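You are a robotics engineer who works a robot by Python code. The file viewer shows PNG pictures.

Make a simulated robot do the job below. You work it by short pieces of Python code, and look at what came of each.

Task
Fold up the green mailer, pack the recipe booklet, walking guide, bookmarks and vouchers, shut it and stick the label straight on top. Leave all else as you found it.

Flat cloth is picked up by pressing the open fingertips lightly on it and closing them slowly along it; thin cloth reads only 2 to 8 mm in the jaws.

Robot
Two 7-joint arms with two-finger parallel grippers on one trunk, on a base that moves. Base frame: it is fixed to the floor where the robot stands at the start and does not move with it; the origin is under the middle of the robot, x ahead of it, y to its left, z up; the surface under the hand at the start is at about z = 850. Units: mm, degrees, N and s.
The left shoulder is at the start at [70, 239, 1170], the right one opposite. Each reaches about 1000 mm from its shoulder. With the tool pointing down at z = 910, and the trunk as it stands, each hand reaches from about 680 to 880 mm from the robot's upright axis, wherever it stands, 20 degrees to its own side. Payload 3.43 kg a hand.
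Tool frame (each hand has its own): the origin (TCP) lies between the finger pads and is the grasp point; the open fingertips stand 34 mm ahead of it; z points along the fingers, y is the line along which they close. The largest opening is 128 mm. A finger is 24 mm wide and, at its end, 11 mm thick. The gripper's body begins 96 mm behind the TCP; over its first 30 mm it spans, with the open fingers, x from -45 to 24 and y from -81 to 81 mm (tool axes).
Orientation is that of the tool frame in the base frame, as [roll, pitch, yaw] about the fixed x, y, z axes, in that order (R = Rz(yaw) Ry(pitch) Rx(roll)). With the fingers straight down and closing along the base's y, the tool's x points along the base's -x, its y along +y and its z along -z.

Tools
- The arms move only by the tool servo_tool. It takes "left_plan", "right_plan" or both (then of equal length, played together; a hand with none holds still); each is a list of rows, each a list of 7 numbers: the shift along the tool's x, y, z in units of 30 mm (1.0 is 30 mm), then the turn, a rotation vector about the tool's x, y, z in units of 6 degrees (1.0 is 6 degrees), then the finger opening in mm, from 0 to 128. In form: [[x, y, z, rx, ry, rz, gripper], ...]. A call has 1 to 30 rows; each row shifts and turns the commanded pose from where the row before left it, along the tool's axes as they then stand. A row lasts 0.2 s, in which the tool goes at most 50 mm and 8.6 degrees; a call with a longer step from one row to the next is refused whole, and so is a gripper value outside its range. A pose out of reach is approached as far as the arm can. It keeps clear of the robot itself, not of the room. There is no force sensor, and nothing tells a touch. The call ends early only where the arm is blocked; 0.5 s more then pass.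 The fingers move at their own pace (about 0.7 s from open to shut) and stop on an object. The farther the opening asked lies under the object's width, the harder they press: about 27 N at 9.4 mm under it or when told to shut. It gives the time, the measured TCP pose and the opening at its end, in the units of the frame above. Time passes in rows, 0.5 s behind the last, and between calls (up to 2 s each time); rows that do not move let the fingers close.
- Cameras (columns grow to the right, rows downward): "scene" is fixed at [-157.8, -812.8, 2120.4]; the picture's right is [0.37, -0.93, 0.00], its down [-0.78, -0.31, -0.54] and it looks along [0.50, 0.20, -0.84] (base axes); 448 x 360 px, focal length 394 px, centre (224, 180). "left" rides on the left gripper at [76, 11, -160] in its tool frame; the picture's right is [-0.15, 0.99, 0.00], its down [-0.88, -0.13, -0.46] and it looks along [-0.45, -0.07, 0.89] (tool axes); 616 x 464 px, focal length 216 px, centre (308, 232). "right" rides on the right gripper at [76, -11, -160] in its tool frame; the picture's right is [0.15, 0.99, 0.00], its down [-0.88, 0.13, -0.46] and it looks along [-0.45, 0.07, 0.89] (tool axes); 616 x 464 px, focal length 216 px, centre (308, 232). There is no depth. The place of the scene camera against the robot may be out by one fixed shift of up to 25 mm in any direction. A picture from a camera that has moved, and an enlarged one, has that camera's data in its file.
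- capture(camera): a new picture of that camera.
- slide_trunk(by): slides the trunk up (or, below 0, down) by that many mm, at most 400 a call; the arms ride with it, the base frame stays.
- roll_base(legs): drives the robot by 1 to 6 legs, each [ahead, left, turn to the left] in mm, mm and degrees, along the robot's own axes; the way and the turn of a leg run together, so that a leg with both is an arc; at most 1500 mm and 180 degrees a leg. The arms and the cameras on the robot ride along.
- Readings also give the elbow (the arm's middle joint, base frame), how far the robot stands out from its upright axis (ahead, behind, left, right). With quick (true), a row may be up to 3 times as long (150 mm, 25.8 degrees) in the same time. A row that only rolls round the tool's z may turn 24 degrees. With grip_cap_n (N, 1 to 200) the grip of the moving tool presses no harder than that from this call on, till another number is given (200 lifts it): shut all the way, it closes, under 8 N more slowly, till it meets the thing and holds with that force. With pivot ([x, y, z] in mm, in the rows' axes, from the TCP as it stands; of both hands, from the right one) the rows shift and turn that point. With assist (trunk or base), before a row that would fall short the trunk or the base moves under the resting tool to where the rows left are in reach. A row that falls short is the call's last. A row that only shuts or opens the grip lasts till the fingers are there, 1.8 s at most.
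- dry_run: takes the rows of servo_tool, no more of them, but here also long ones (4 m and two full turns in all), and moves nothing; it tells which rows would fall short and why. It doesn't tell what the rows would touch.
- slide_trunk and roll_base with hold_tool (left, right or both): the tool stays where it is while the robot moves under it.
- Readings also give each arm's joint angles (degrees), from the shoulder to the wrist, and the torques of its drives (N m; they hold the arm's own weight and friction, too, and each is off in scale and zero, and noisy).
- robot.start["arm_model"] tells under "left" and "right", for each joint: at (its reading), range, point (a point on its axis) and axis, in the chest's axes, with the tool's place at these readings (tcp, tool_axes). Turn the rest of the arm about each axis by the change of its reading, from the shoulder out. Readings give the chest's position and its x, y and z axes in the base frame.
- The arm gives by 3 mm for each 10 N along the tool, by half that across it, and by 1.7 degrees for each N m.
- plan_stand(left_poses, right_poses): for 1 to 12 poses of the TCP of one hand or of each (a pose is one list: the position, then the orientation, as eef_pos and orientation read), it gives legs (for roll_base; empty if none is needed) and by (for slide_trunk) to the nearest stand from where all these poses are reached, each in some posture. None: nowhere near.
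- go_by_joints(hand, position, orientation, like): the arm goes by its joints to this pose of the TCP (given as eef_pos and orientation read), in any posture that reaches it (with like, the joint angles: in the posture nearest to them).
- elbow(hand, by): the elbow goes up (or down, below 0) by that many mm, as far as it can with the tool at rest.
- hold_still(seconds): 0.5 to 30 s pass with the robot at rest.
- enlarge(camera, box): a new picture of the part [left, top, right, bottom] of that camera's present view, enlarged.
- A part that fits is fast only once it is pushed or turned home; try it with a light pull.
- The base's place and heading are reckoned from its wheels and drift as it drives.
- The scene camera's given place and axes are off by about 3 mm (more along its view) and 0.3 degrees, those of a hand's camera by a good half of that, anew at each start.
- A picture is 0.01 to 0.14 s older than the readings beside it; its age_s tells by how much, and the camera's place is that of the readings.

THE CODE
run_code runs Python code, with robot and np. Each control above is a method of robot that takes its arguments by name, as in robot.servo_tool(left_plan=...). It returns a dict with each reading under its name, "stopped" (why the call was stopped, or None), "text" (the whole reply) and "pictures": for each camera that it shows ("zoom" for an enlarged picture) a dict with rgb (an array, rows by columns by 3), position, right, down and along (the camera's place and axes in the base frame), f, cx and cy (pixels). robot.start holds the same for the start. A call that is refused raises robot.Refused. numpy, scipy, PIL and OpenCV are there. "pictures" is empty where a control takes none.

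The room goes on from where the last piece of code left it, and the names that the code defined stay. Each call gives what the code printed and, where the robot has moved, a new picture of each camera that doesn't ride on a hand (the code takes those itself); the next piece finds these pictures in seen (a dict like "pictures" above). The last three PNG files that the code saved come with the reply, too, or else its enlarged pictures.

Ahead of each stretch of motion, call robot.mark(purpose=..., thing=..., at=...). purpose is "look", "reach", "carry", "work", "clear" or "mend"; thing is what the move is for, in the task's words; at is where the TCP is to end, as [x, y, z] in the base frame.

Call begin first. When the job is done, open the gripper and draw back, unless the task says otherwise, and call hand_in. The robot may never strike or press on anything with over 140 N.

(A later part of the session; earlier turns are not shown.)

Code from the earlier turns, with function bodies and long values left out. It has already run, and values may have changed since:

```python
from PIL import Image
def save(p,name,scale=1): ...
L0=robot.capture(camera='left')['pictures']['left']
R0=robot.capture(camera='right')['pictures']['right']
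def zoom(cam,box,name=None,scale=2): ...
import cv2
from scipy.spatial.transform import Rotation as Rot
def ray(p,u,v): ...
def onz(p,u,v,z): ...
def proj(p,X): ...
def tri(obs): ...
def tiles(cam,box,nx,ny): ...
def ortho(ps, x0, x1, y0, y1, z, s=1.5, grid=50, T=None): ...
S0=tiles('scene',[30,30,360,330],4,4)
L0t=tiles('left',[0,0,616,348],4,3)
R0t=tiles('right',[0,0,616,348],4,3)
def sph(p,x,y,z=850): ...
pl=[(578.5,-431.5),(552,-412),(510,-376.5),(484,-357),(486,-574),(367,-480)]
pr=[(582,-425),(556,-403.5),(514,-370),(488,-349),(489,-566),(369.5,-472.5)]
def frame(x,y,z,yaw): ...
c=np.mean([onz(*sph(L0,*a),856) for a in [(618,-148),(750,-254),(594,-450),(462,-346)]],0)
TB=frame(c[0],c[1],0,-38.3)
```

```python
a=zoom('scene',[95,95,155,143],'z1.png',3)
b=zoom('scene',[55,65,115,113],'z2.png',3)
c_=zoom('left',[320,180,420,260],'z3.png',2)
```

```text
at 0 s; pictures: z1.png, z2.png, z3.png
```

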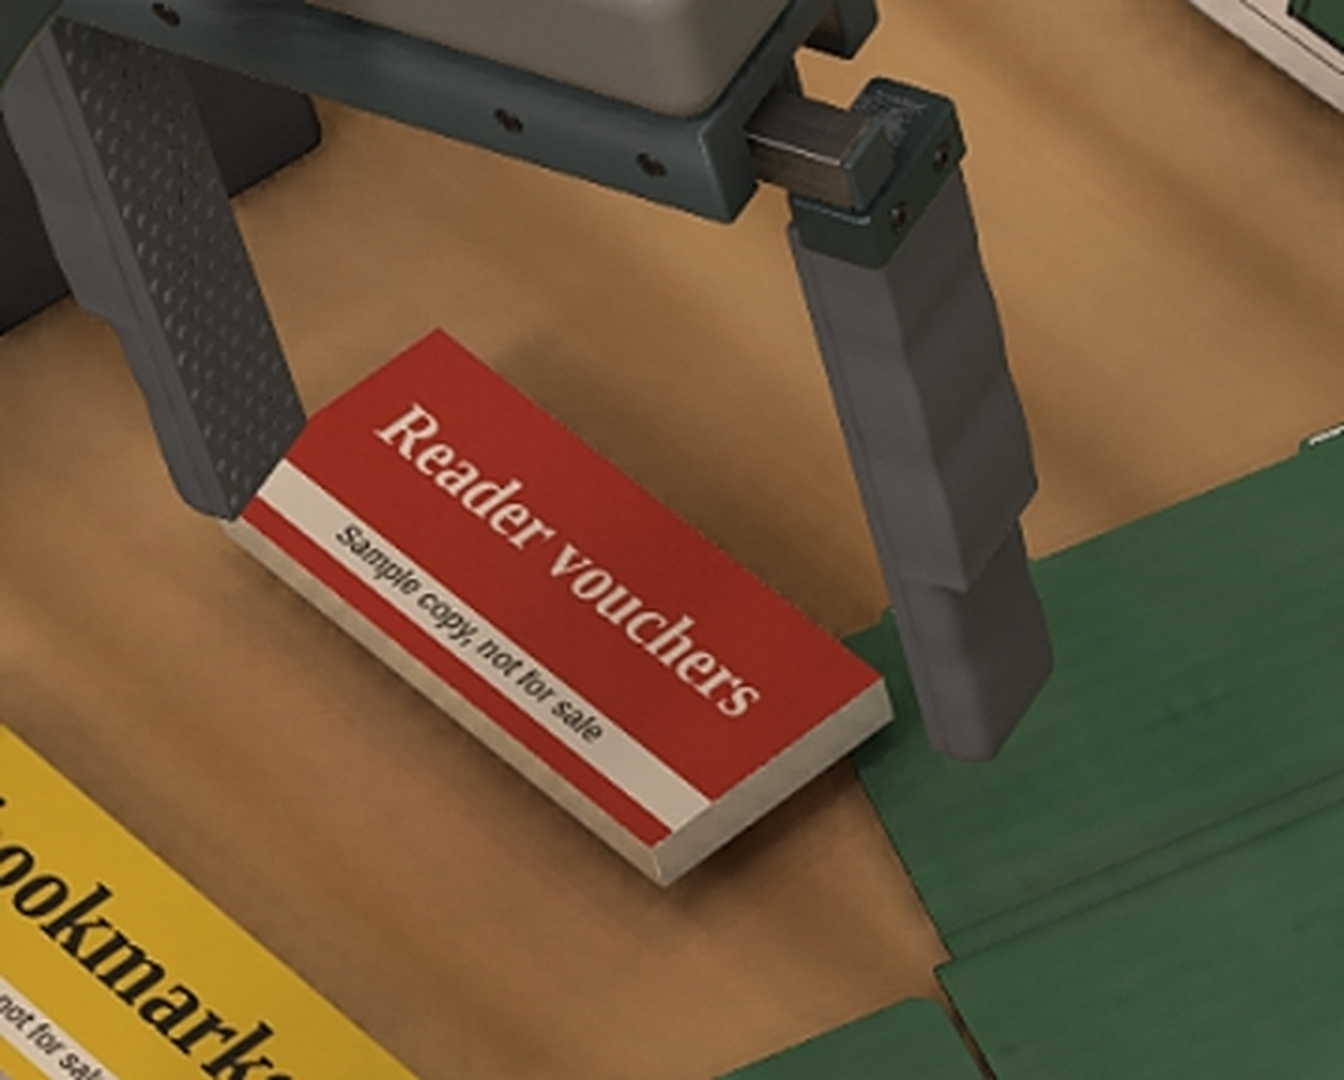

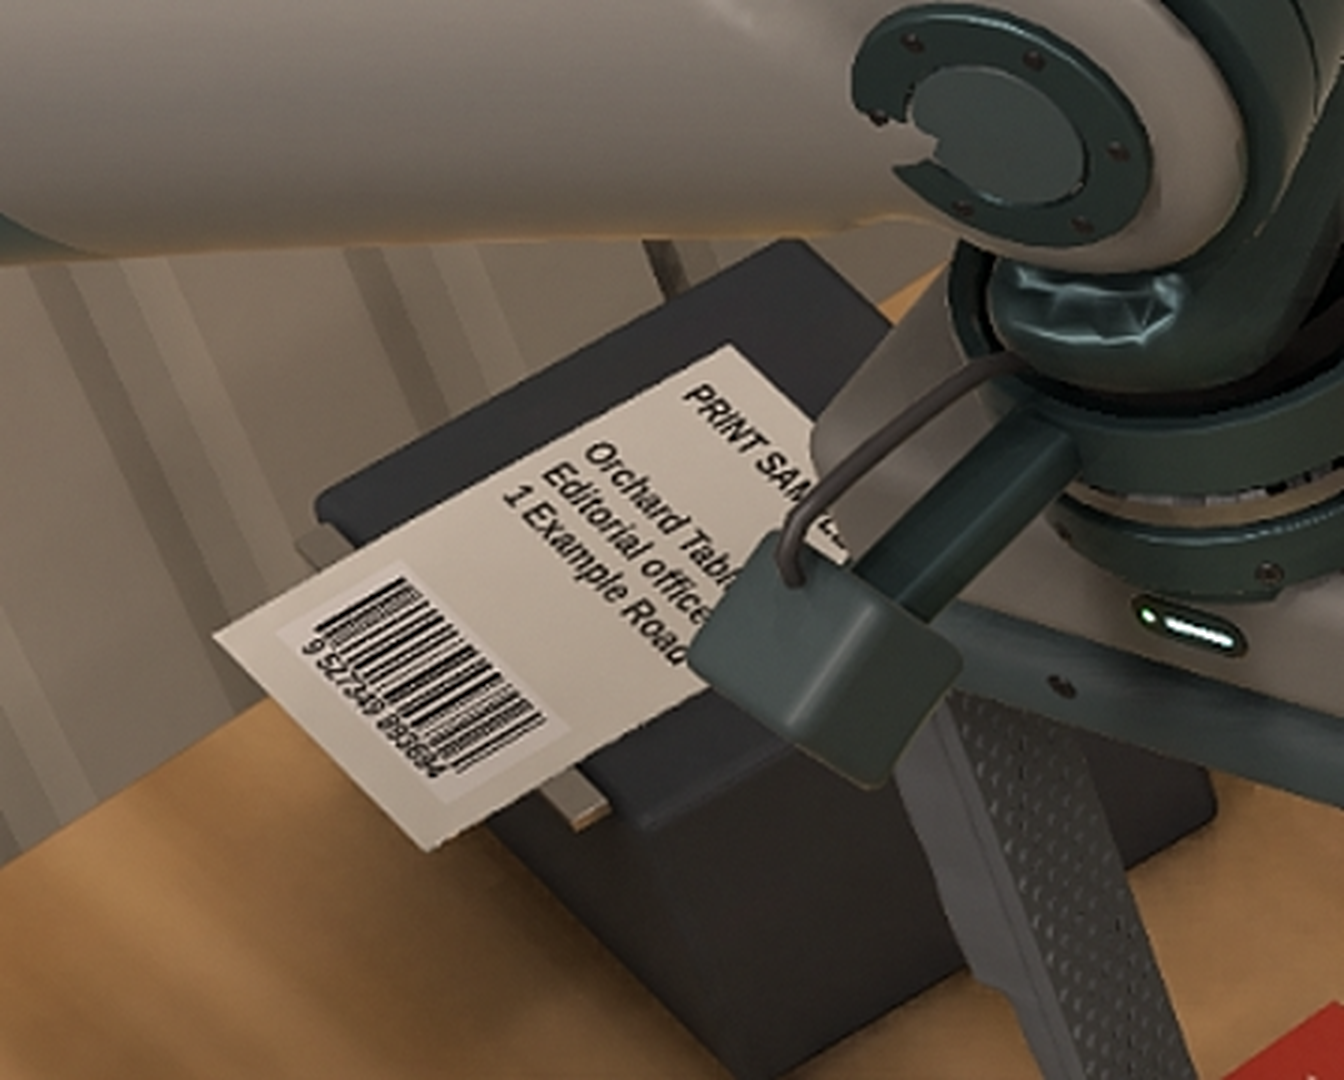

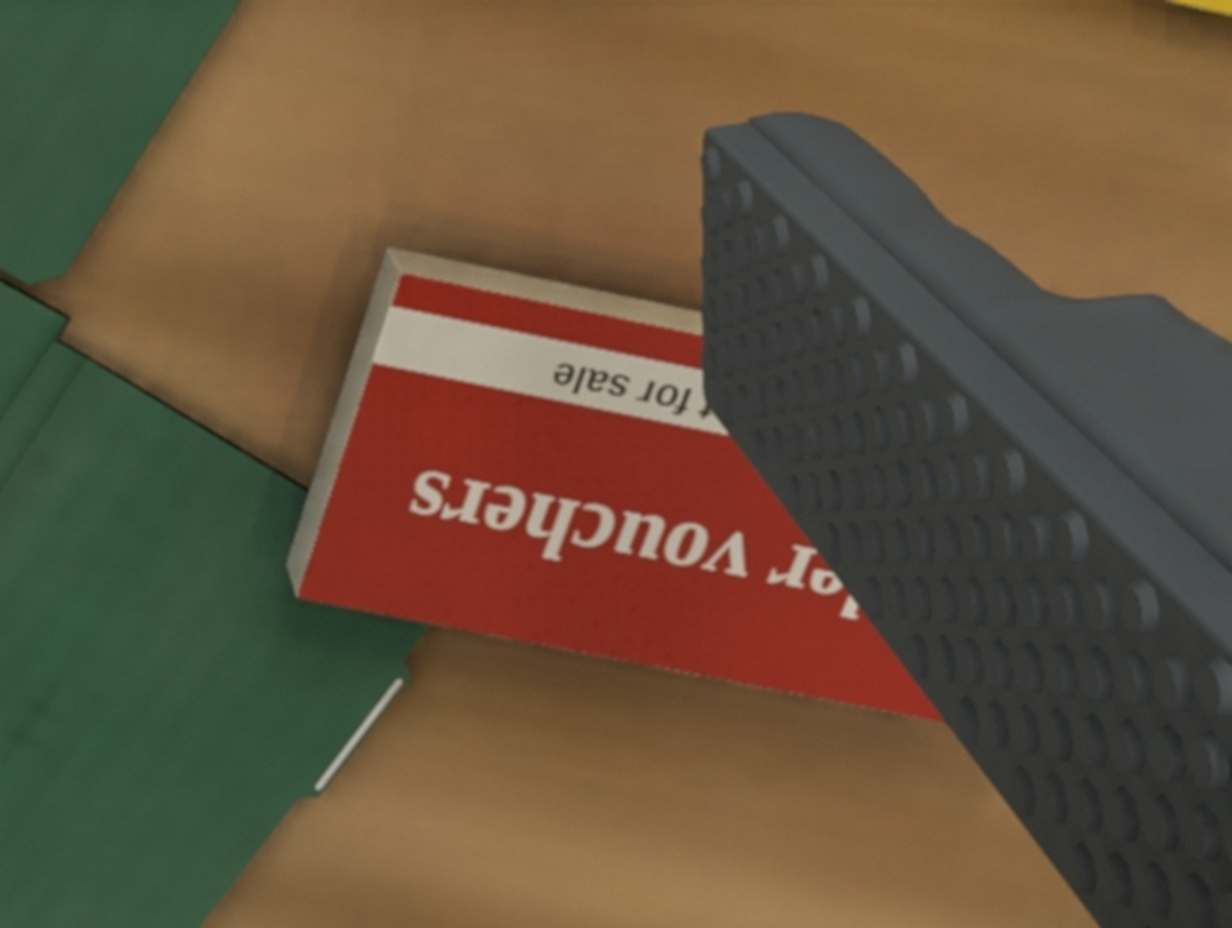

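```python
d=zoom('left',[440,190,570,290],'z4.png',2)
e=zoom('scene',[245,220,355,320],'z5.png',3)
f=zoom('scene',[0,0,448,360],'z6.png',3)
```

```text
at 0 s; pictures: z4.png, z5.png, z6.png
```

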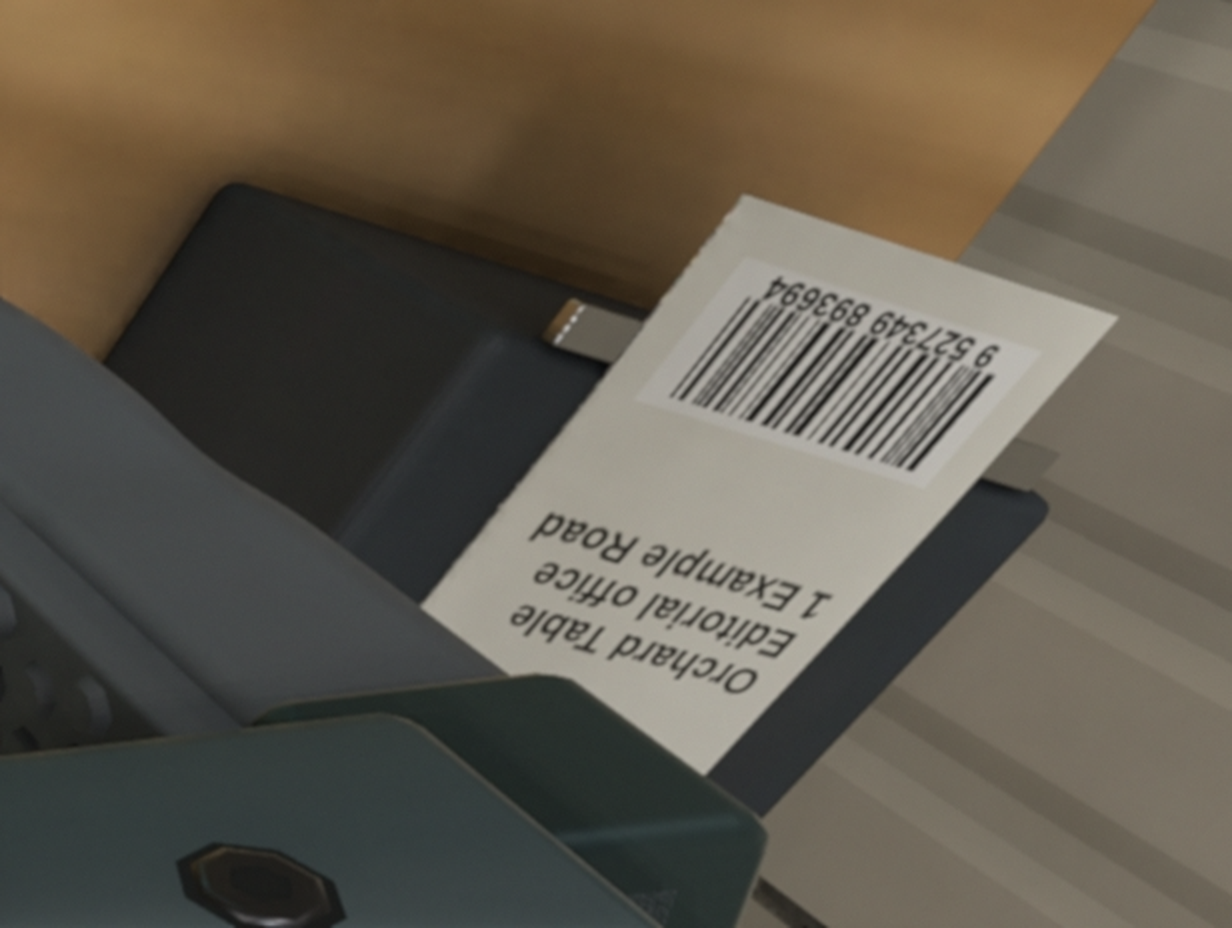

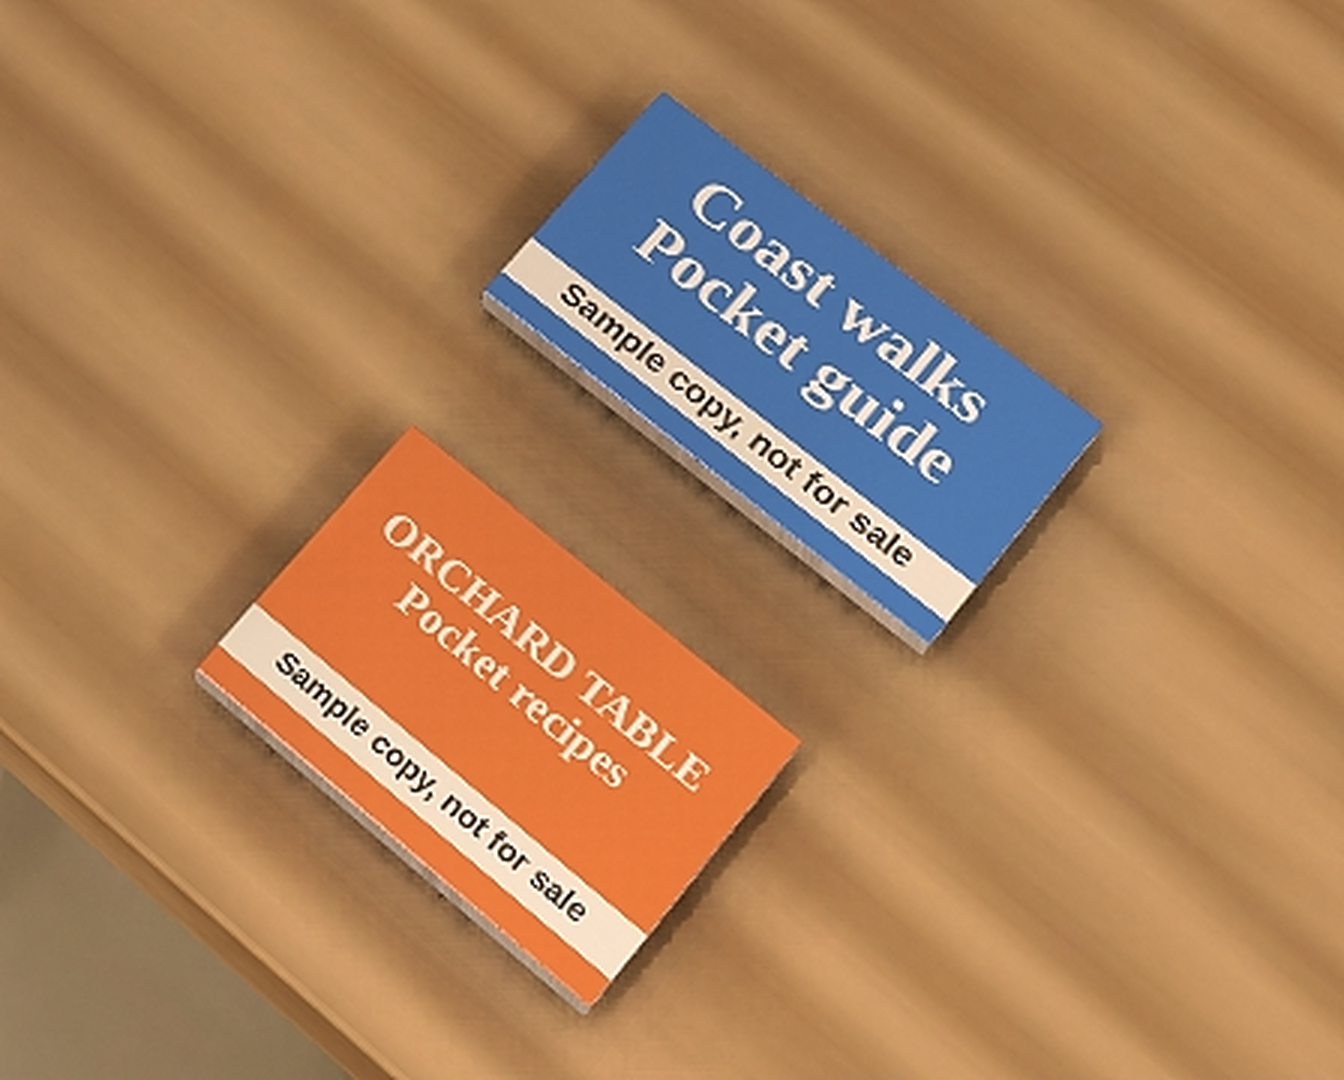

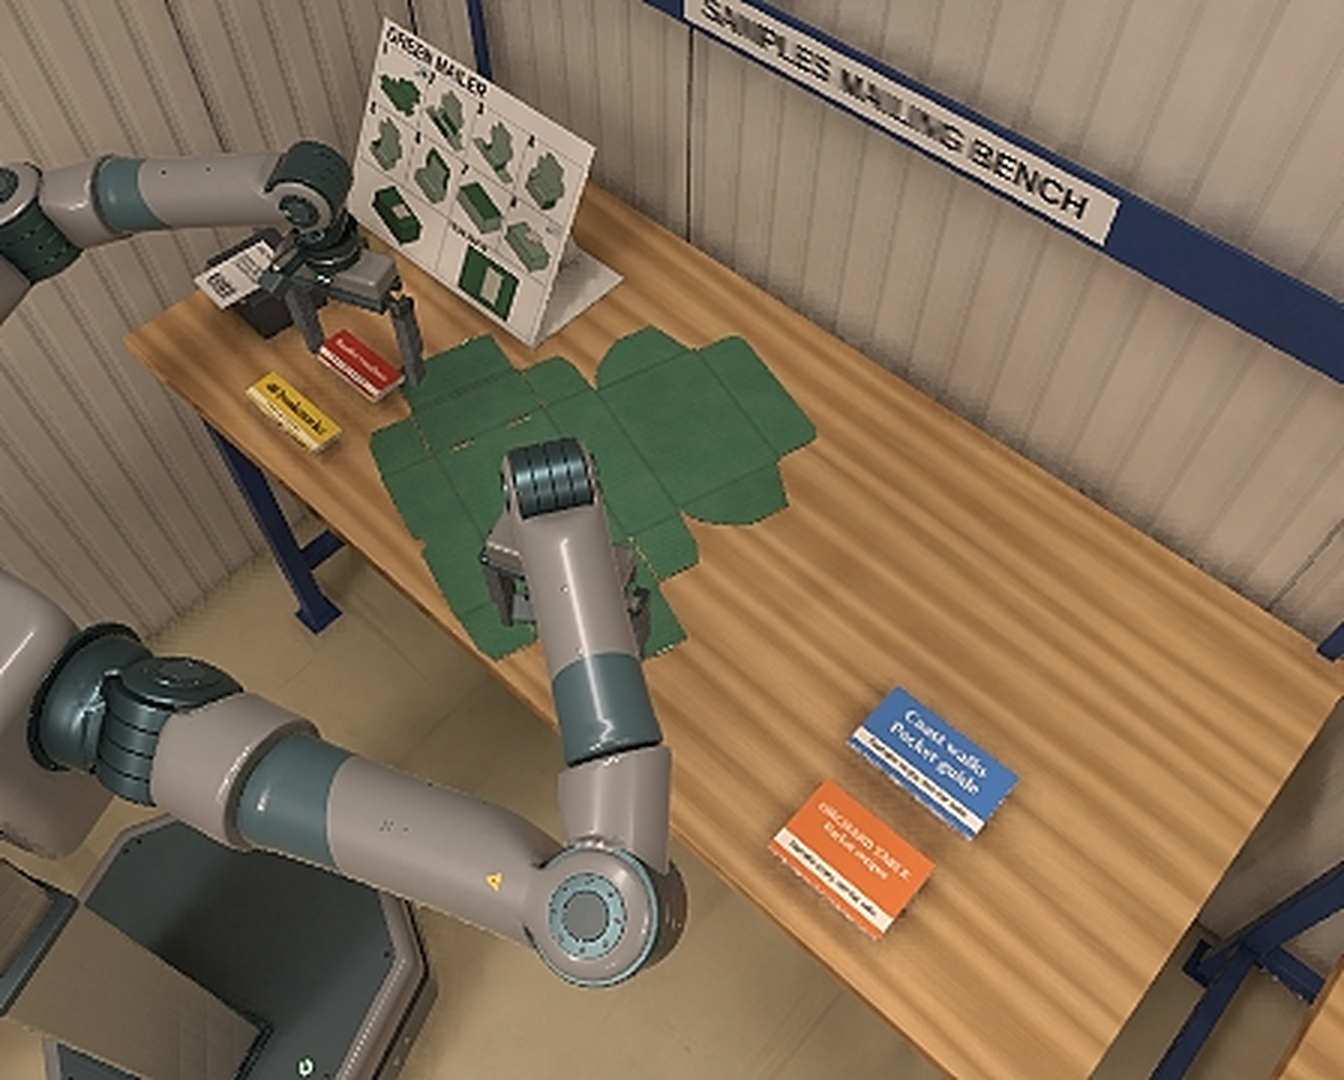

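```python
from scipy.optimize import least_squares
def tf(T,P): return np.asarray(P,float)@T[:3,:3].T+T[:3,3]
def inv(T):
    U=np.eye(4);U[:3,:3]=T[:3,:3].T;U[:3,3]=-T[:3,:3].T@T[:3,3];return U
def pose(pos,rpy):
    T=np.eye(4);T[:3,:3]=Rot.from_euler('xyz',rpy,degrees=True).as_matrix();T[:3,3]=pos;return T
def unpose(T): return [float(x) for x in T[:3,3]],[float(x) for x in Rot.from_matrix(T[:3,:3]).as_euler('xyz',degrees=True)]
# slot close-ups for the thickness
s1=zoom('left',[110,105,160,143]); s2=zoom('right',[335,235,385,273])
a=ortho([s1],-70,-15,-135,-100,856,16,grid=5,T=TB); b=ortho([s2],-70,-15,-135,-100,856,16,grid=5,T=TB)
Image.fromarray(np.hstack([a,b])).save('slot.png')
for p in (s1,s2): print(tf(inv(TB),p['position']))
zoom('left',[190,200,260,253],'f1.png',2)
zoom('scene',[120,100,156,129],'f2.png',3)
```

```text
[-189.68803994  109.956372   1230.3       ]
[-138.27625333 -382.7139825  1258.6       ]
at 0 s; pictures: slot.png, f1.png, f2.png
```

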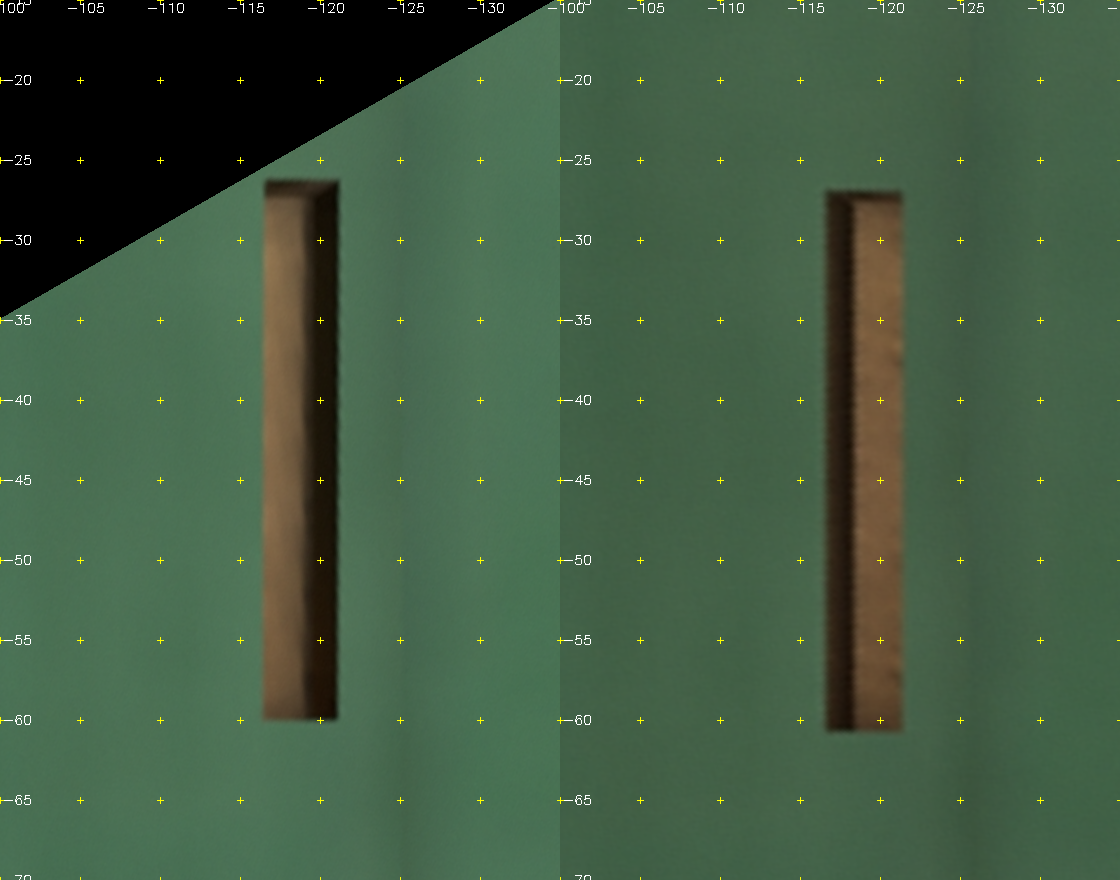

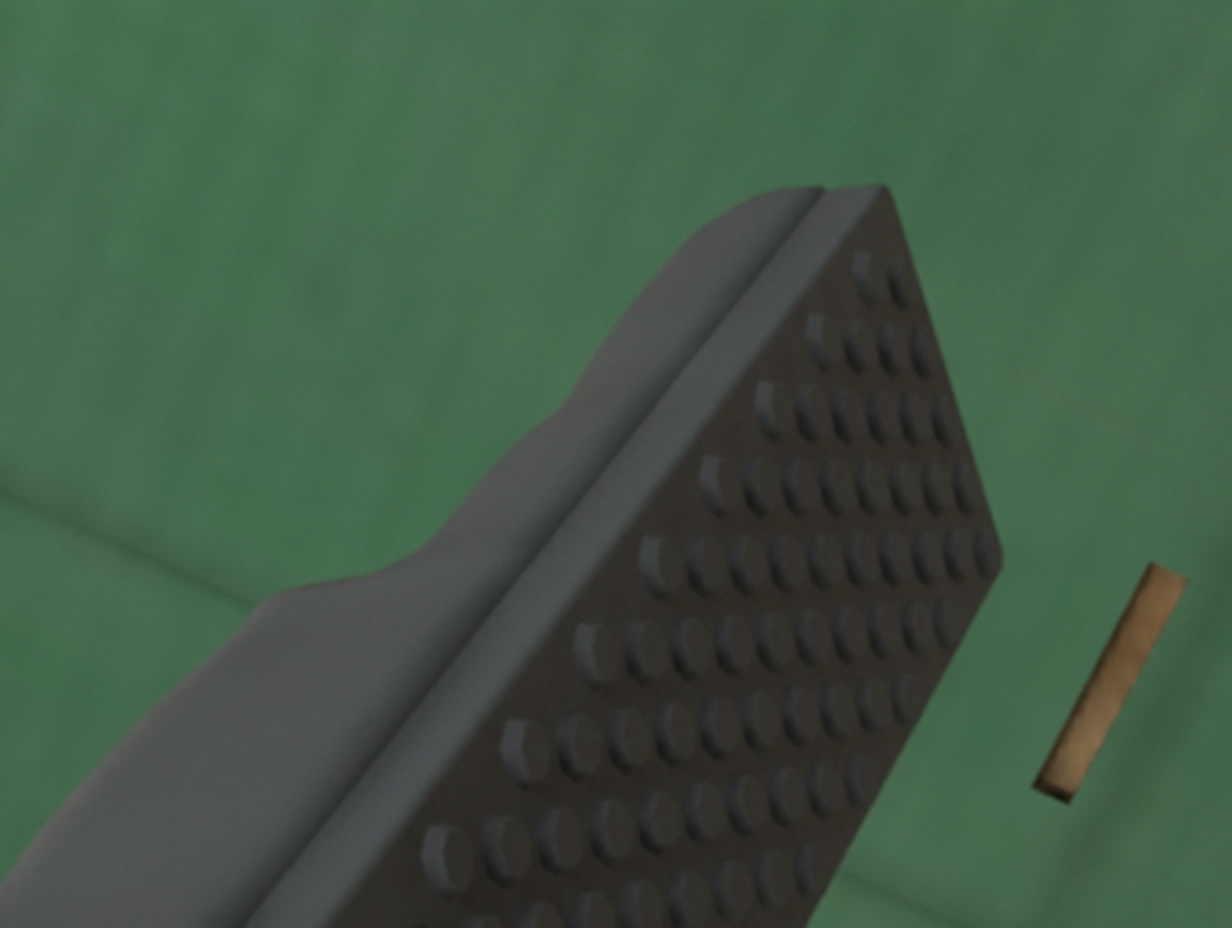

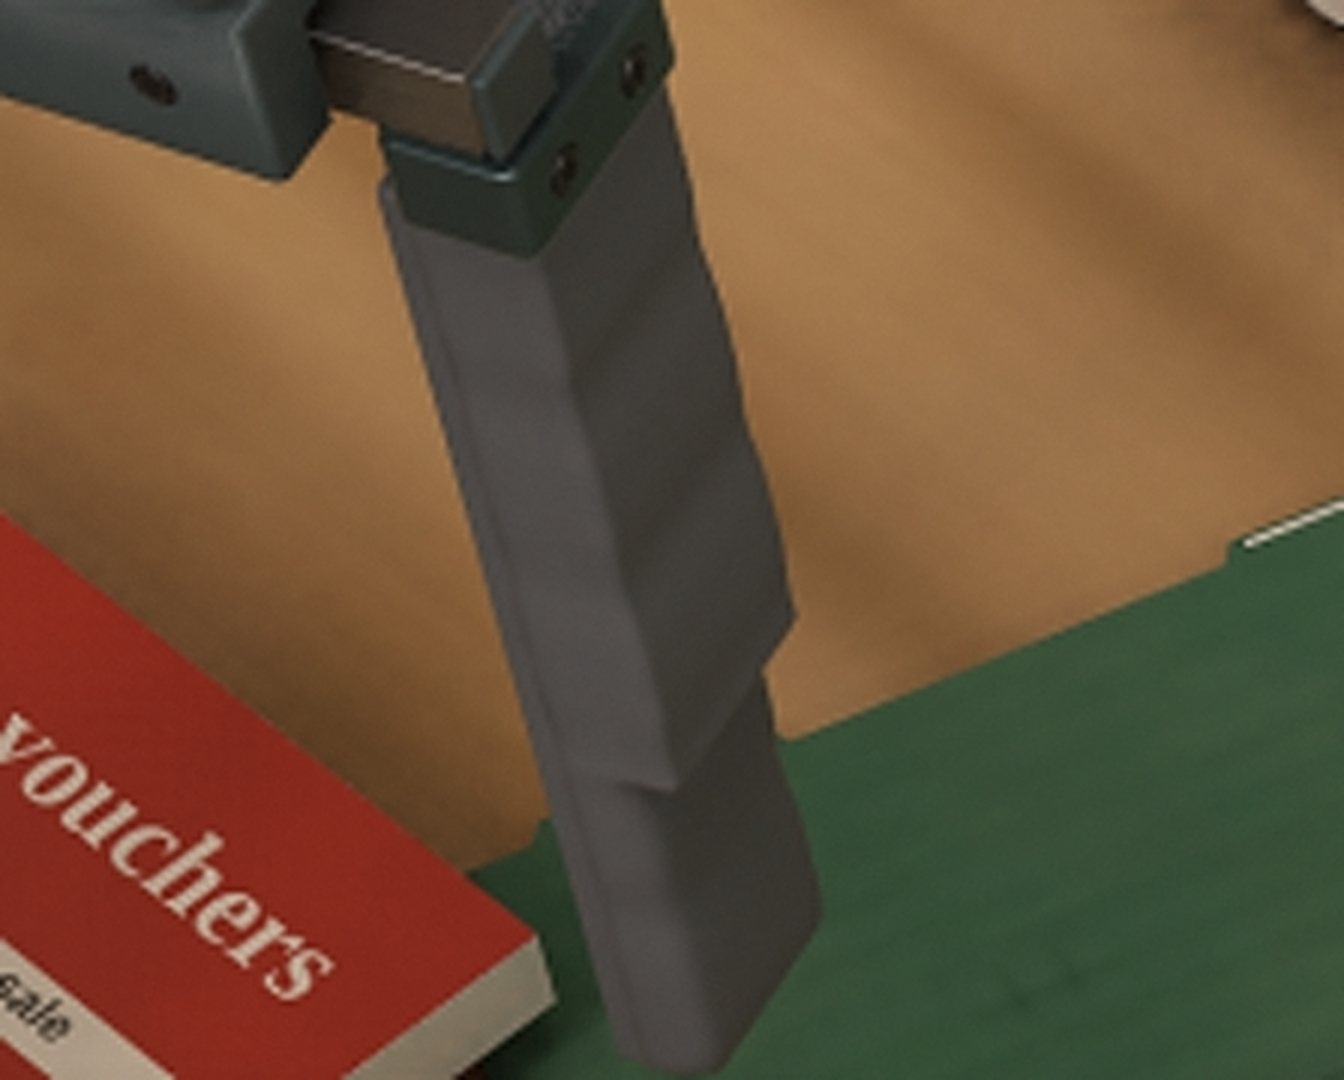

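```python
st=robot.start
TL0=pose(st['left_eef_pos'],st['left_orientation']); TR0=pose(st['right_eef_pos'],st['right_orientation'])
# plane tool x=12: ortho x-> tool -z, ortho y -> tool y, ortho z -> tool x
M=np.eye(4); M[:3,0]=[0,0,-1]; M[:3,1]=[0,1,0]; M[:3,2]=[1,0,0]
a=ortho(L0t,-45,130,-100,100,12,4.5,grid=10,T=TL0@M)
b=ortho(R0t,-45,130,-100,100,12,4.5,grid=10,T=TR0@M)
Image.fromarray(np.hstack([a,b])).save('fing.png')
# scene fit: points seen in scene ortho (TB, z=850) vs true in TB at z=856
def px2(r,c): return (450-r/1.8, 450-c/1.8)
sc=[(px2(673,323.5),(75.5,284.5)),(px2(659.5,470.5),(82.5,203)),(px2(1093,615.5),(-158,122.8)),(px2(1095,1057),(-158.8,-121.5)),(px2(675,1351),(75,-286)),(px2(555,1196),(140.5,-199.5)),(px2(553,479),(141,198.5)),(px2(1062,478),(-140.5,199)),(px2(1063,1195),(-141.5,-199))]
SP=seen['scene'] if 'seen' in dir() and 'scene' in seen else st['pictures']['scene']
def resid(d):
    r=[]
    for a_,b_ in sc:
        uv=proj(SP,tf(TB,[*a_,850])); q=dict(SP); q['position']=np.array(SP['position'])+d
        r+=list(onz(q,*uv,856)[:2]-tf(TB,[*b_,856])[:2])
    return r
sol=least_squares(resid,[0,0,0]); print(sol.x,np.round(sol.fun,1)); SD=sol.x
def fixS(p):
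    q=dict(p); q['position']=np.array(p['position'])+SD; return q
Sall=[fixS(p) for p in tiles('scene',[0,0,448,360],4,4)]
TT=frame(0,0,0,-20)
Image.fromarray(ortho(Sall,300,1300,-1100,700,853,0.9,grid=100,T=TT)).save('oS.png')
```

```text
[ 9.43782243 12.73473566  4.44194954] [-0.1  0.4  0.2 -0.   0.  -0.2 -0.6 -0.5 -0.4  1.   0.2 -0.1  0.6 -0.5
 -0.1  0.1  0.3 -0.1]
at 0 s; pictures: fing.png, oS.png
```

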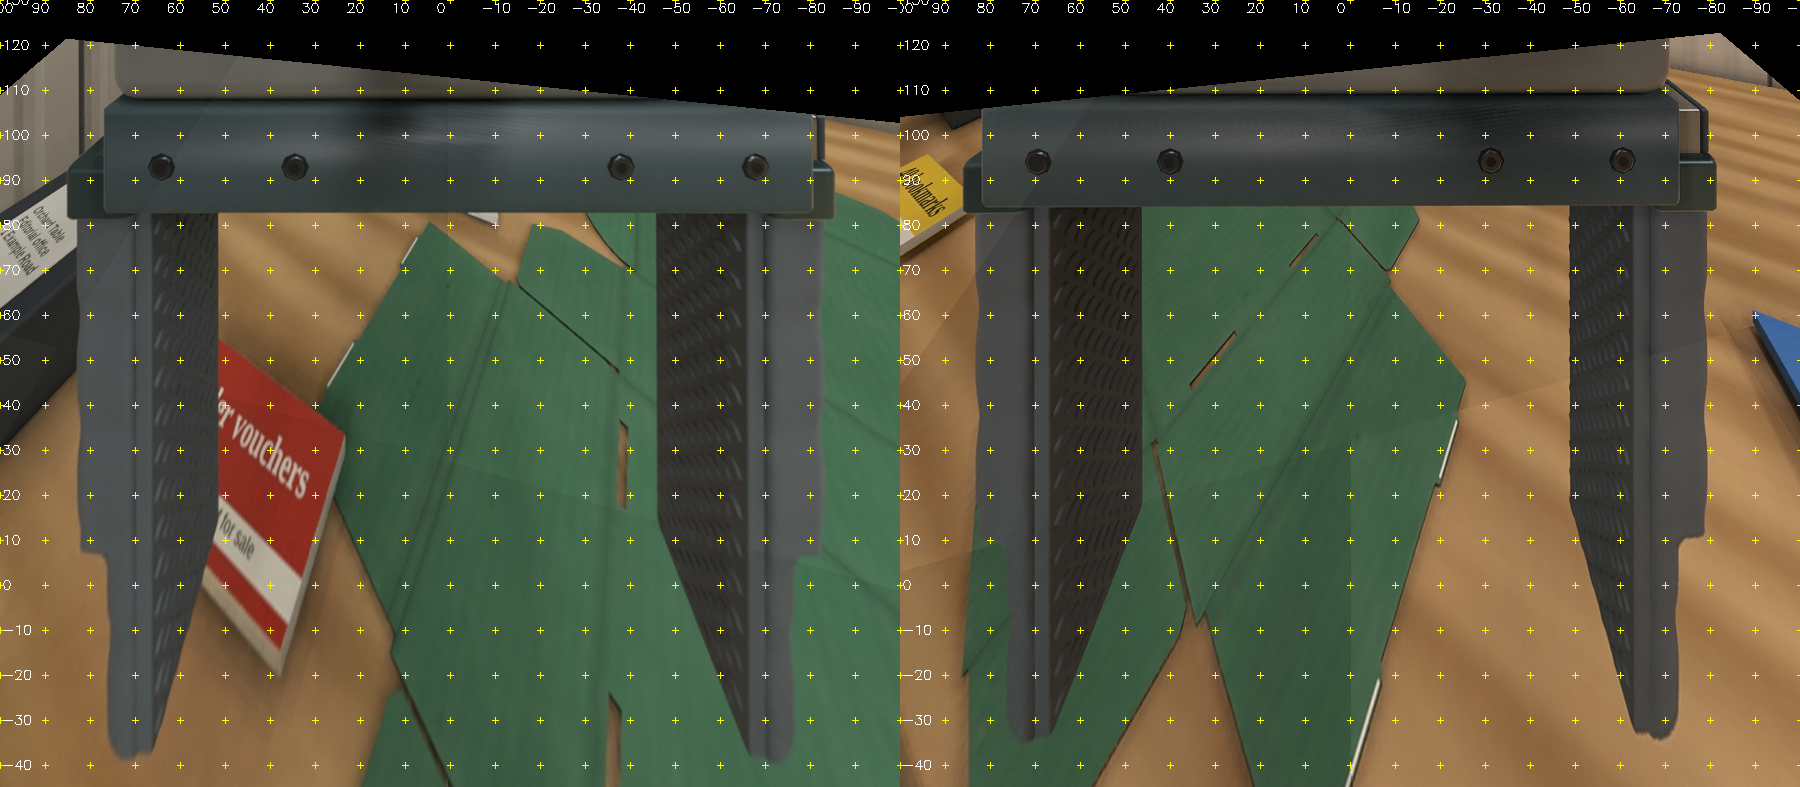

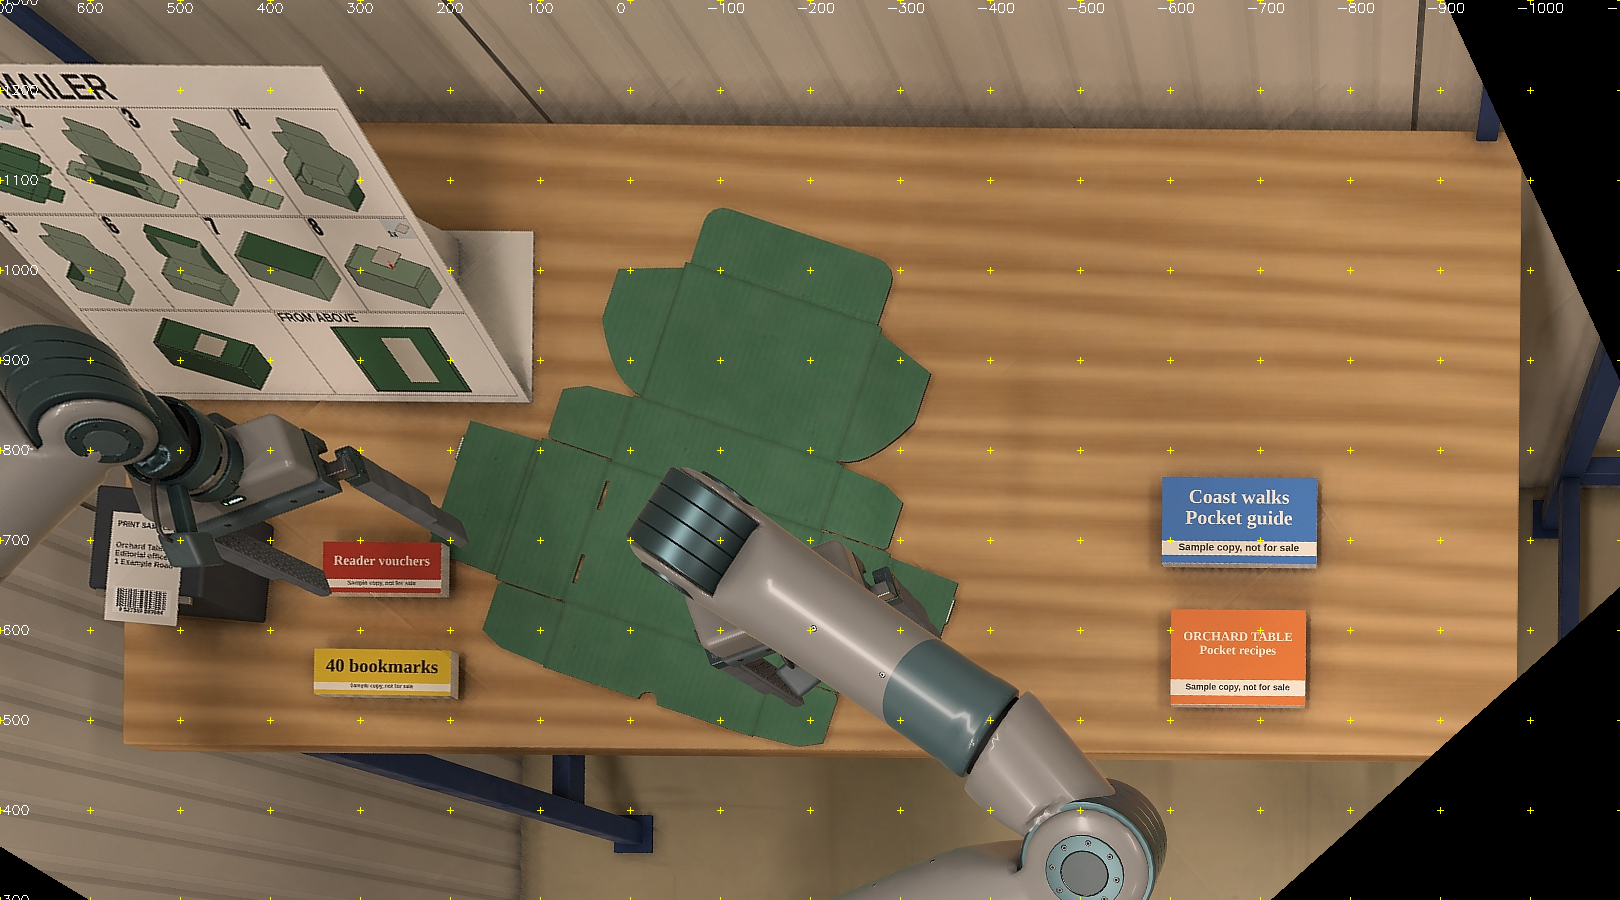

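```python
AM=robot.start['arm_model']
def rotm(ax,deg): 
    ax=np.asarray(ax,float); return Rot.from_rotvec(ax/np.linalg.norm(ax)*np.radians(deg)).as_matrix()
def _rod(a,t):
    K=np.array([[0,-a[2],a[1]],[a[2],0,-a[0]],[-a[1],a[0],0]]); return np.eye(3)+np.sin(t)*K+(1-np.cos(t))*K@K
ARM={}
for h in ('left','right'):
    m=AM[h]; ax=np.array(m['axis']); ax/=np.linalg.norm(ax,axis=1)[:,None]
    U,_,V=np.linalg.svd(np.array(m['tool_axes']).T); 
    ARM[h]=dict(at=np.array(m['at']),rng=np.array(m['range']),pt=np.array(m['point']),ax=ax,tcp=np.array(m['tcp']),R=U@V)
def fk(h,q):
    a=ARM[h];R=np.eye(3);t=np.zeros(3);P=[];A=[]
    for i in range(7):
        P.append(R@a['pt'][i]+t);A.append(R@a['ax'][i])
        Ri=_rod(a['ax'][i],np.radians(q[i]-a['at'][i])); t=t+R@(a['pt'][i]-Ri@a['pt'][i]);R=R@Ri
    T=np.eye(4);T[:3,:3]=R@a['R'];T[:3,3]=R@a['tcp']+t
    return T,np.array(P),np.array(A)
def ik(h,T,q0,it=40):
    a=ARM[h];q=np.array(q0,float);lo,hi=a['rng'].T;mid=(lo+hi)/2;half=(hi-lo)/2
    for k in range(it):
        F,P,A=fk(h,q)
        e=np.r_[T[:3,3]-F[:3,3],300*Rot.from_matrix(T[:3,:3]@F[:3,:3].T).as_rotvec()]
        J=np.vstack([np.cross(A,F[:3,3]-P).T,300*A.T])
        Ji=J.T@np.linalg.inv(J@J.T+100*np.eye(6))
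        g=-((q-mid)/half)**7*0.15 if k<it-6 else np.zeros(7)
        n=np.linalg.svd(J)[2][-1]
        dq=np.degrees(Ji@e+n*(n@g)); dq*=min(1,10/max(1e-9,np.abs(dq).max()))
        q=np.clip(q+dq,lo,hi)
    F,P,A=fk(h,q)
    err=np.linalg.norm(np.r_[T[:3,3]-F[:3,3],300*Rot.from_matrix(T[:3,:3]@F[:3,:3].T).as_rotvec()])
    return q,err,np.minimum(q-lo,hi-q),P
RD=np.diag([-1.,1,-1])
def ori(pitch=0,lean=0,yaw=0):
    # pitch>0: hand leans toward the robot (fingers point forward); lean>0: hand leans to +y ; yaw about vertical first
    return rotm([1,0,0],-lean)@rotm([0,1,0],-pitch)@rotm([0,0,1],yaw)@RD
def mk(R,tip,off=(0,0,34)):
    T=np.eye(4);T[:3,:3]=R;T[:3,3]=np.asarray(tip,float)-R@np.asarray(off,float);return T
def interp(A,B,s):
    T=np.eye(4);T[:3,3]=A[:3,3]*(1-s)+B[:3,3]*s
    T[:3,:3]=A[:3,:3]@Rot.from_rotvec(Rot.from_matrix(A[:3,:3].T@B[:3,:3]).as_rotvec()*s).as_matrix();return T
keysR=[('front0',mk(ori(45),[-140,-65,-15])),('front120',mk(ori(45),[-54,-65,48])),('earflip',mk(ori(0,-5),[115,-170,0])),
 ('pinch',mk(ori(0,-40),[130,-145,28])),('over',mk(ori(30,-50),[55,-150,35])),('earin',mk(ori(10,-25),[30,-100,35])),('fear',mk(ori(10,-20),[-100,-180,35])),
 ('side0',mk(ori(50),[-72,-215,-12])),('side90',mk(ori(20,-10),[-30,-165,115])),('roll',mk(ori(0,-10),[0,-105,80])),('sq',mk(ori(),[0,-122,30])),
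 ('orange',mk(ori(0,0,90),[45,-460,2])),('blue',mk(ori(0,0,90),[195,-460,2])),('inbox',mk(ori(0,0,90),[0,0,5])),('abovebox',mk(ori(0,0,90),[0,0,120]))]
keysL=[('drag',mk(ori(0,0,-18),[160,190,3])),('hold',mk(ori(),[0,50,3])),('holdlean',mk(ori(35),[0,50,3])),('bear',mk(ori(0,40),[100,175,35])),('fear',mk(ori(10,20),[-100,180,35])),
 ('side0',mk(ori(50),[-72,215,-12])),('side90',mk(ori(20,10),[-30,165,115])),('sq',mk(ori(),[0,122,30])),('bm',mk(ori(0,0,-90),[25,480,2])),('vo',mk(ori(0,0,-90),[140,480,2])),('inbox',mk(ori(0,0,-90),[0,0,35])),('abovebox',mk(ori(0,0,-90),[0,0,120]))]
def scan(h,keys,dist,trunk,q0=None,show=True):
    C=np.eye(4);C[:3,3]=[dist,0,853-1170-trunk]
    q=ARM[h]['at'].copy() if q0 is None else np.array(q0);prev=fk(h,q)[0];out=[]
    for n,T in keys:
        T=C@T
        for s in (0.34,0.67,1): q,e,m,P=ik(h,interp(prev,T,s),q,20)
        prev=T; out.append(f"{n}:{'X%d'%e if e>2 else ''}J{np.argmin(m)+1}={m.min():.0f},ez{P[3][2]+1170+trunk-853:.0f}")
    if show: print(h,dist,trunk,' '.join(out))
for dist in (520,600):
  for tr in (0,120,220):
    scan('right',keysR,dist,tr); scan('left',keysL,dist,tr)
```

```text
right 520 0 front0:X66J4=0,ez290 front120:X42J4=0,ez432 earflip:J3=41,ez346 pinch:J7=27,ez242 over:J4=17,ez213 earin:J4=23,ez257 fear:J4=0,ez275 side0:X149J4=0,ez239 side90:J4=4,ez381 roll:J4=27,ez362 sq:J4=28,ez352 orange:X335J7=0,ez326 blue:X422J7=0,ez308 inbox:X43J7=0,ez332 abovebox:X45J7=0,ez351
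left 520 0 drag:J6=32,ez315 hold:J4=33,ez323 holdlean:J4=10,ez313 bear:J5=48,ez268 fear:J4=0,ez293 side0:X117J4=0,ez166 side90:J4=4,ez339 sq:J4=28,ez337 bm:J6=32,ez314 vo:J6=31,ez307 inbox:J6=31,ez342 abovebox:J6=31,ez418
right 520 120 front0:X26J5=0,ez257 front120:J4=4,ez406 earflip:J3=39,ez391 pinch:J7=18,ez294 over:J4=27,ez253 earin:J4=28,ez285 fear:J4=6,ez308 side0:X216J4=0,ez202 side90:J4=5,ez349 roll:J4=29,ez367 sq:J4=32,ez367 orange:X333J7=0,ez423 blue:X435J7=0,ez379 inbox:X37J7=0,ez432 abovebox:X43J7=0,ez463
left 520 120 drag:J6=39,ez359 hold:J6=34,ez335 holdlean:J4=18,ez287 bear:J5=52,ez324 fear:J4=6,ez333 side0:J4=3,ez194 side90:J4=5,ez325 sq:J6=31,ez341 bm:J6=43,ez383 vo:J6=39,ez359 inbox:J6=31,ez347 abovebox:J6=32,ez432
right 520 220 front0:X126J5=0,ez271 front120:X2J5=0,ez421 earflip:J3=38,ez430 pinch:J7=8,ez335 over:J4=39,ez297 earin:J4=36,ez323 fear:J4=15,ez349 side0:X271J5=0,ez243 side90:J4=11,ez335 roll:J4=34,ez375 sq:J6=38,ez386 orange:X336J7=0,ez490 blue:X466J7=0,ez419 inbox:X36J7=0,ez490 abovebox:X37J7=0,ez546
left 520 220 drag:J6=46,ez397 hold:J6=36,ez354 holdlean:J6=26,ez289 bear:J5=53,ez364 fear:J4=15,ez371 side0:J4=18,ez250 side90:J4=11,ez340 sq:J6=31,ez349 bm:J6=52,ez430 vo:J6=47,ez400 inbox:J6=32,ez359 abovebox:J6=32,ez437
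right 600 0 front0:X12J4=0,ez255 front120:J4=6,ez386 earflip:J7=37,ez324 pinch:J7=17,ez230 over:J4=31,ez197 earin:J4=38,ez255 fear:J4=14,ez276 side0:X48J4=0,ez203 side90:J4=18,ez346 roll:J6=35,ez347 sq:J6=33,ez346 orange:X373J7=0,ez316 blue:X512J7=0,ez296 inbox:X114J7=0,ez315 abovebox:X115J7=0,ez350
left 600 0 drag:J6=31,ez307 hold:J6=33,ez319 holdlean:J4=22,ez302 bear:J6=46,ez250 fear:J4=14,ez286 side0:X17J4=0,ez187 side90:J4=18,ez332 sq:J6=30,ez331 bm:J6=32,ez312 vo:J6=30,ez301 inbox:J6=31,ez337 abovebox:J6=29,ez406
right 600 120 front0:X22J5=0,ez286 front120:J5=8,ez395 earflip:J7=35,ez374 pinch:J7=8,ez282 over:J4=40,ez246 earin:J4=43,ez301 fear:J4=19,ez324 side0:X151J5=0,ez230 side90:J4=19,ez361 roll:J6=38,ez374 sq:J6=37,ez373 orange:X379J7=0,ez396 blue:X558J7=0,ez347 inbox:X117J7=0,ez398 abovebox:X114J7=0,ez444
left 600 120 drag:J6=38,ez352 hold:J6=35,ez340 holdlean:J4=30,ez295 bear:J6=51,ez304 fear:J4=19,ez332 side0:J4=11,ez216 side90:J4=19,ez338 sq:J6=32,ez346 bm:J6=41,ez370 vo:J6=38,ez349 inbox:J6=32,ez352 abovebox:J6=31,ez426
right 600 220 front0:X124J5=0,ez282 front120:X4J5=0,ez432 earflip:J7=29,ez413 pinch:X21J7=0,ez329 over:J7=29,ez282 earin:J7=47,ez345 fear:J4=27,ez372 side0:X210J5=0,ez263 side90:J4=24,ez383 roll:J6=42,ez404 sq:J6=41,ez403 orange:X395J7=0,ez447 blue:X576J7=0,ez393 inbox:X129J7=0,ez449 abovebox:X116J7=0,ez515
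left 600 220 drag:J2=36,ez391 hold:J6=39,ez366 holdlean:J6=35,ez308 bear:J5=52,ez349 fear:J4=27,ez372 side0:J4=26,ez260 side90:J4=24,ez359 sq:J6=33,ez361 bm:J6=49,ez411 vo:J4=22,ez388 inbox:J6=34,ez371 abovebox:J6=32,ez438
at 0 s; pictures: none, as the robot has not moved
```

```python
keysR=keysR[:11]+[('orange',mk(ori(0,0,-90),[45,-460,2])),('blue',mk(ori(0,0,-90),[195,-460,2])),('inbox',mk(ori(0,0,-90),[0,0,5])),('abovebox',mk(ori(0,0,-90),[0,0,120]))]
qf=ARM['right']['at'].copy(); qf[4]+=180; qf[5]*=-1; qf[6]+=180
for dist in (640,700):
  for tr in (0,100):
    scan('right',keysR,dist,tr); scan('right',keysR,dist,tr,qf); scan('left',keysL,dist,tr); print()
for h in ('left','right'):
    q,e,m,P=ik(h,mk(ori(50),[680-72,215*(1 if h=='left' else -1),853-1170-12]),ARM[h]['at'],100); print(h,q.round(),e,P[3].round())
```

```text
right 640 0 front0:J4=3,ez242 front120:J4=12,ez367 earflip:J7=30,ez314 pinch:J7=11,ez231 over:J4=38,ez184 earin:J6=46,ez252 fear:J4=21,ez273 side0:X24J5=0,ez202 side90:J4=26,ez340 roll:J6=34,ez344 sq:J6=33,ez343 orange:J6=33,ez318 blue:X28J4=10,ez293 inbox:J6=33,ez323 abovebox:J6=29,ez408
right 640 0 front0:J4=3,ez186 front120:J4=12,ez312 earflip:J6=34,ez301 pinch:J6=38,ez235 over:J4=38,ez192 earin:J6=46,ez248 fear:J4=21,ez265 side0:J4=4,ez186 side90:J4=26,ez322 roll:J6=32,ez334 sq:J6=31,ez336 orange:J6=32,ez312 blue:X28J4=10,ez293 inbox:J7=13,ez312 abovebox:J7=15,ez419
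left 640 0 drag:J6=30,ez300 hold:J6=32,ez314 holdlean:J4=29,ez296 bear:J6=41,ez246 fear:J4=21,ez281 side0:J4=4,ez194 side90:J4=26,ez328 sq:J6=30,ez328 bm:J6=31,ez310 vo:J6=29,ez295 inbox:J6=30,ez332 abovebox:J6=28,ez399

right 640 100 front0:X11J5=0,ez276 front120:J5=11,ez383 earflip:J7=27,ez355 pinch:J7=2,ez278 over:J7=42,ez225 earin:J7=48,ez292 fear:J4=24,ez317 side0:X109J5=0,ez235 side90:J4=26,ez366 roll:J6=38,ez373 sq:J6=36,ez369 orange:J6=39,ez356 blue:X41J4=13,ez338 inbox:J2=35,ez343 abovebox:J6=32,ez428
right 640 100 front0:J6=10,ez143 front120:J6=15,ez214 earflip:J6=33,ez308 pinch:J6=39,ez271 over:J4=46,ez209 earin:J6=46,ez262 fear:J4=24,ez284 side0:J4=14,ez197 side90:J4=26,ez321 roll:J6=33,ez347 sq:J6=33,ez353 orange:J6=37,ez345 blue:X41J4=13,ez337 inbox:J7=15,ez311 abovebox:J7=13,ez397
left 640 100 drag:J4=33,ez339 hold:J6=35,ez335 holdlean:J6=34,ez297 bear:J6=45,ez291 fear:J4=24,ez320 side0:J4=14,ez216 side90:J4=26,ez339 sq:J6=31,ez343 bm:J6=39,ez354 vo:J4=15,ez336 inbox:J6=32,ez348 abovebox:J6=30,ez419

right 700 0 front0:J5=10,ez226 front120:J4=21,ez344 earflip:J7=14,ez298 pinch:X60J7=0,ez272 over:X597J2=0,ez525 earin:X753J2=0,ez644 fear:X697J2=0,ez588 side0:X870J2=0,ez649 side90:X868J2=0,ez692 roll:X543J2=0,ez549 sq:X303J2=0,ez402 orange:X804J2=0,ez379 blue:X799J2=0,ez336 inbox:X584J2=0,ez346 abovebox:X404J2=0,ez363
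right 700 0 front0:J4=11,ez175 front120:J4=21,ez278 earflip:J6=30,ez288 pinch:X4J4=3,ez278 over:X956J2=0,ez437 earin:X711J2=0,ez386 fear:X869J2=0,ez344 side0:X961J2=0,ez250 side90:X909J2=0,ez400 roll:X935J2=0,ez539 sq:X1071J2=0,ez614 orange:X1073J2=0,ez649 blue:X1134J2=0,ez676 inbox:X827J2=0,ez649 abovebox:X656J2=0,ez588
left 700 0 drag:X24J4=10,ez293 hold:J6=31,ez306 holdlean:J6=37,ez289 bear:J6=33,ez252 fear:J4=32,ez274 side0:J4=13,ez199 side90:J6=35,ez322 sq:J6=29,ez321 bm:J6=31,ez304 vo:X37J4=1,ez291 inbox:X503J2=0,ez312 abovebox:X381J2=0,ez346

right 700 100 front0:X10J5=0,ez264 front120:J5=12,ez373 earflip:J7=6,ez337 pinch:X63J7=0,ez308 over:J7=29,ez214 earin:J7=38,ez296 fear:J4=36,ez320 side0:X74J5=0,ez250 side90:J4=37,ez379 roll:J6=38,ez377 sq:J6=36,ez368 orange:J6=38,ez349 blue:X92J4=5,ez337 inbox:J2=30,ez344 abovebox:J6=31,ez422
right 700 100 front0:J6=18,ez155 front120:J6=23,ez220 earflip:J4=19,ez326 pinch:X19J4=2,ez328 over:X1246J1=0,ez796 earin:X1208J1=0,ez800 fear:X1281J1=0,ez799 side0:X1402J1=0,ez795 side90:X1179J1=0,ez798 roll:X1214J1=0,ez801 sq:X1337J1=0,ez797 orange:X1252J1=0,ez796 blue:X1288J1=0,ez799 inbox:X1149J1=0,ez799 abovebox:X1068J1=0,ez796
left 700 100 drag:X34J4=17,ez339 hold:J6=35,ez334 holdlean:J6=40,ez299 bear:J4=22,ez305 fear:J4=35,ez312 side0:J4=22,ez222 side90:J6=37,ez339 sq:J6=31,ez342 bm:J6=37,ez344 vo:X48J4=12,ez337 inbox:J2=30,ez348 abovebox:J6=29,ez411

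left [ 65.  50. -91. 134.  15. -84.  89.] 1.6451043038731685e-13 [ 342.  547. -126.]
right [  65.   50.  -90.  134. -164.   84.  -91.] 6.0452260187150655 [ 338. -546. -124.]
at 0 s; pictures: none, as the robot has not moved
```

```python
TT=frame(0,0,0,-20.5)
a=ortho(R0t,430,500,-750,-100,853,2.4,grid=10*5,T=TT)
b=ortho(L0t,430,500,-250,400,853,2.4,grid=10*5,T=TT)
c=ortho(Sall,430,500,-250,400,853,2.4,grid=10*5,T=TT)
d=ortho(R0t,440,490,-400,-237.5,853,9.6,grid=5,T=TT)
Image.fromarray(np.vstack([a,b,c,d])).save('edge.png')
print(tf(inv(TT),R0['position']),tf(inv(TT),L0['position']))
print(unpose(inv(TT)@TB))
```

```text
[ 421.5190481  -387.84210974 1258.6       ] [ 523.17538919   96.96015749 1230.3       ]
([670.1698008049708, -65.71927942271515, 0.0], [0.0, 0.0, -17.8])
at 0 s; pictures: edge.png
```

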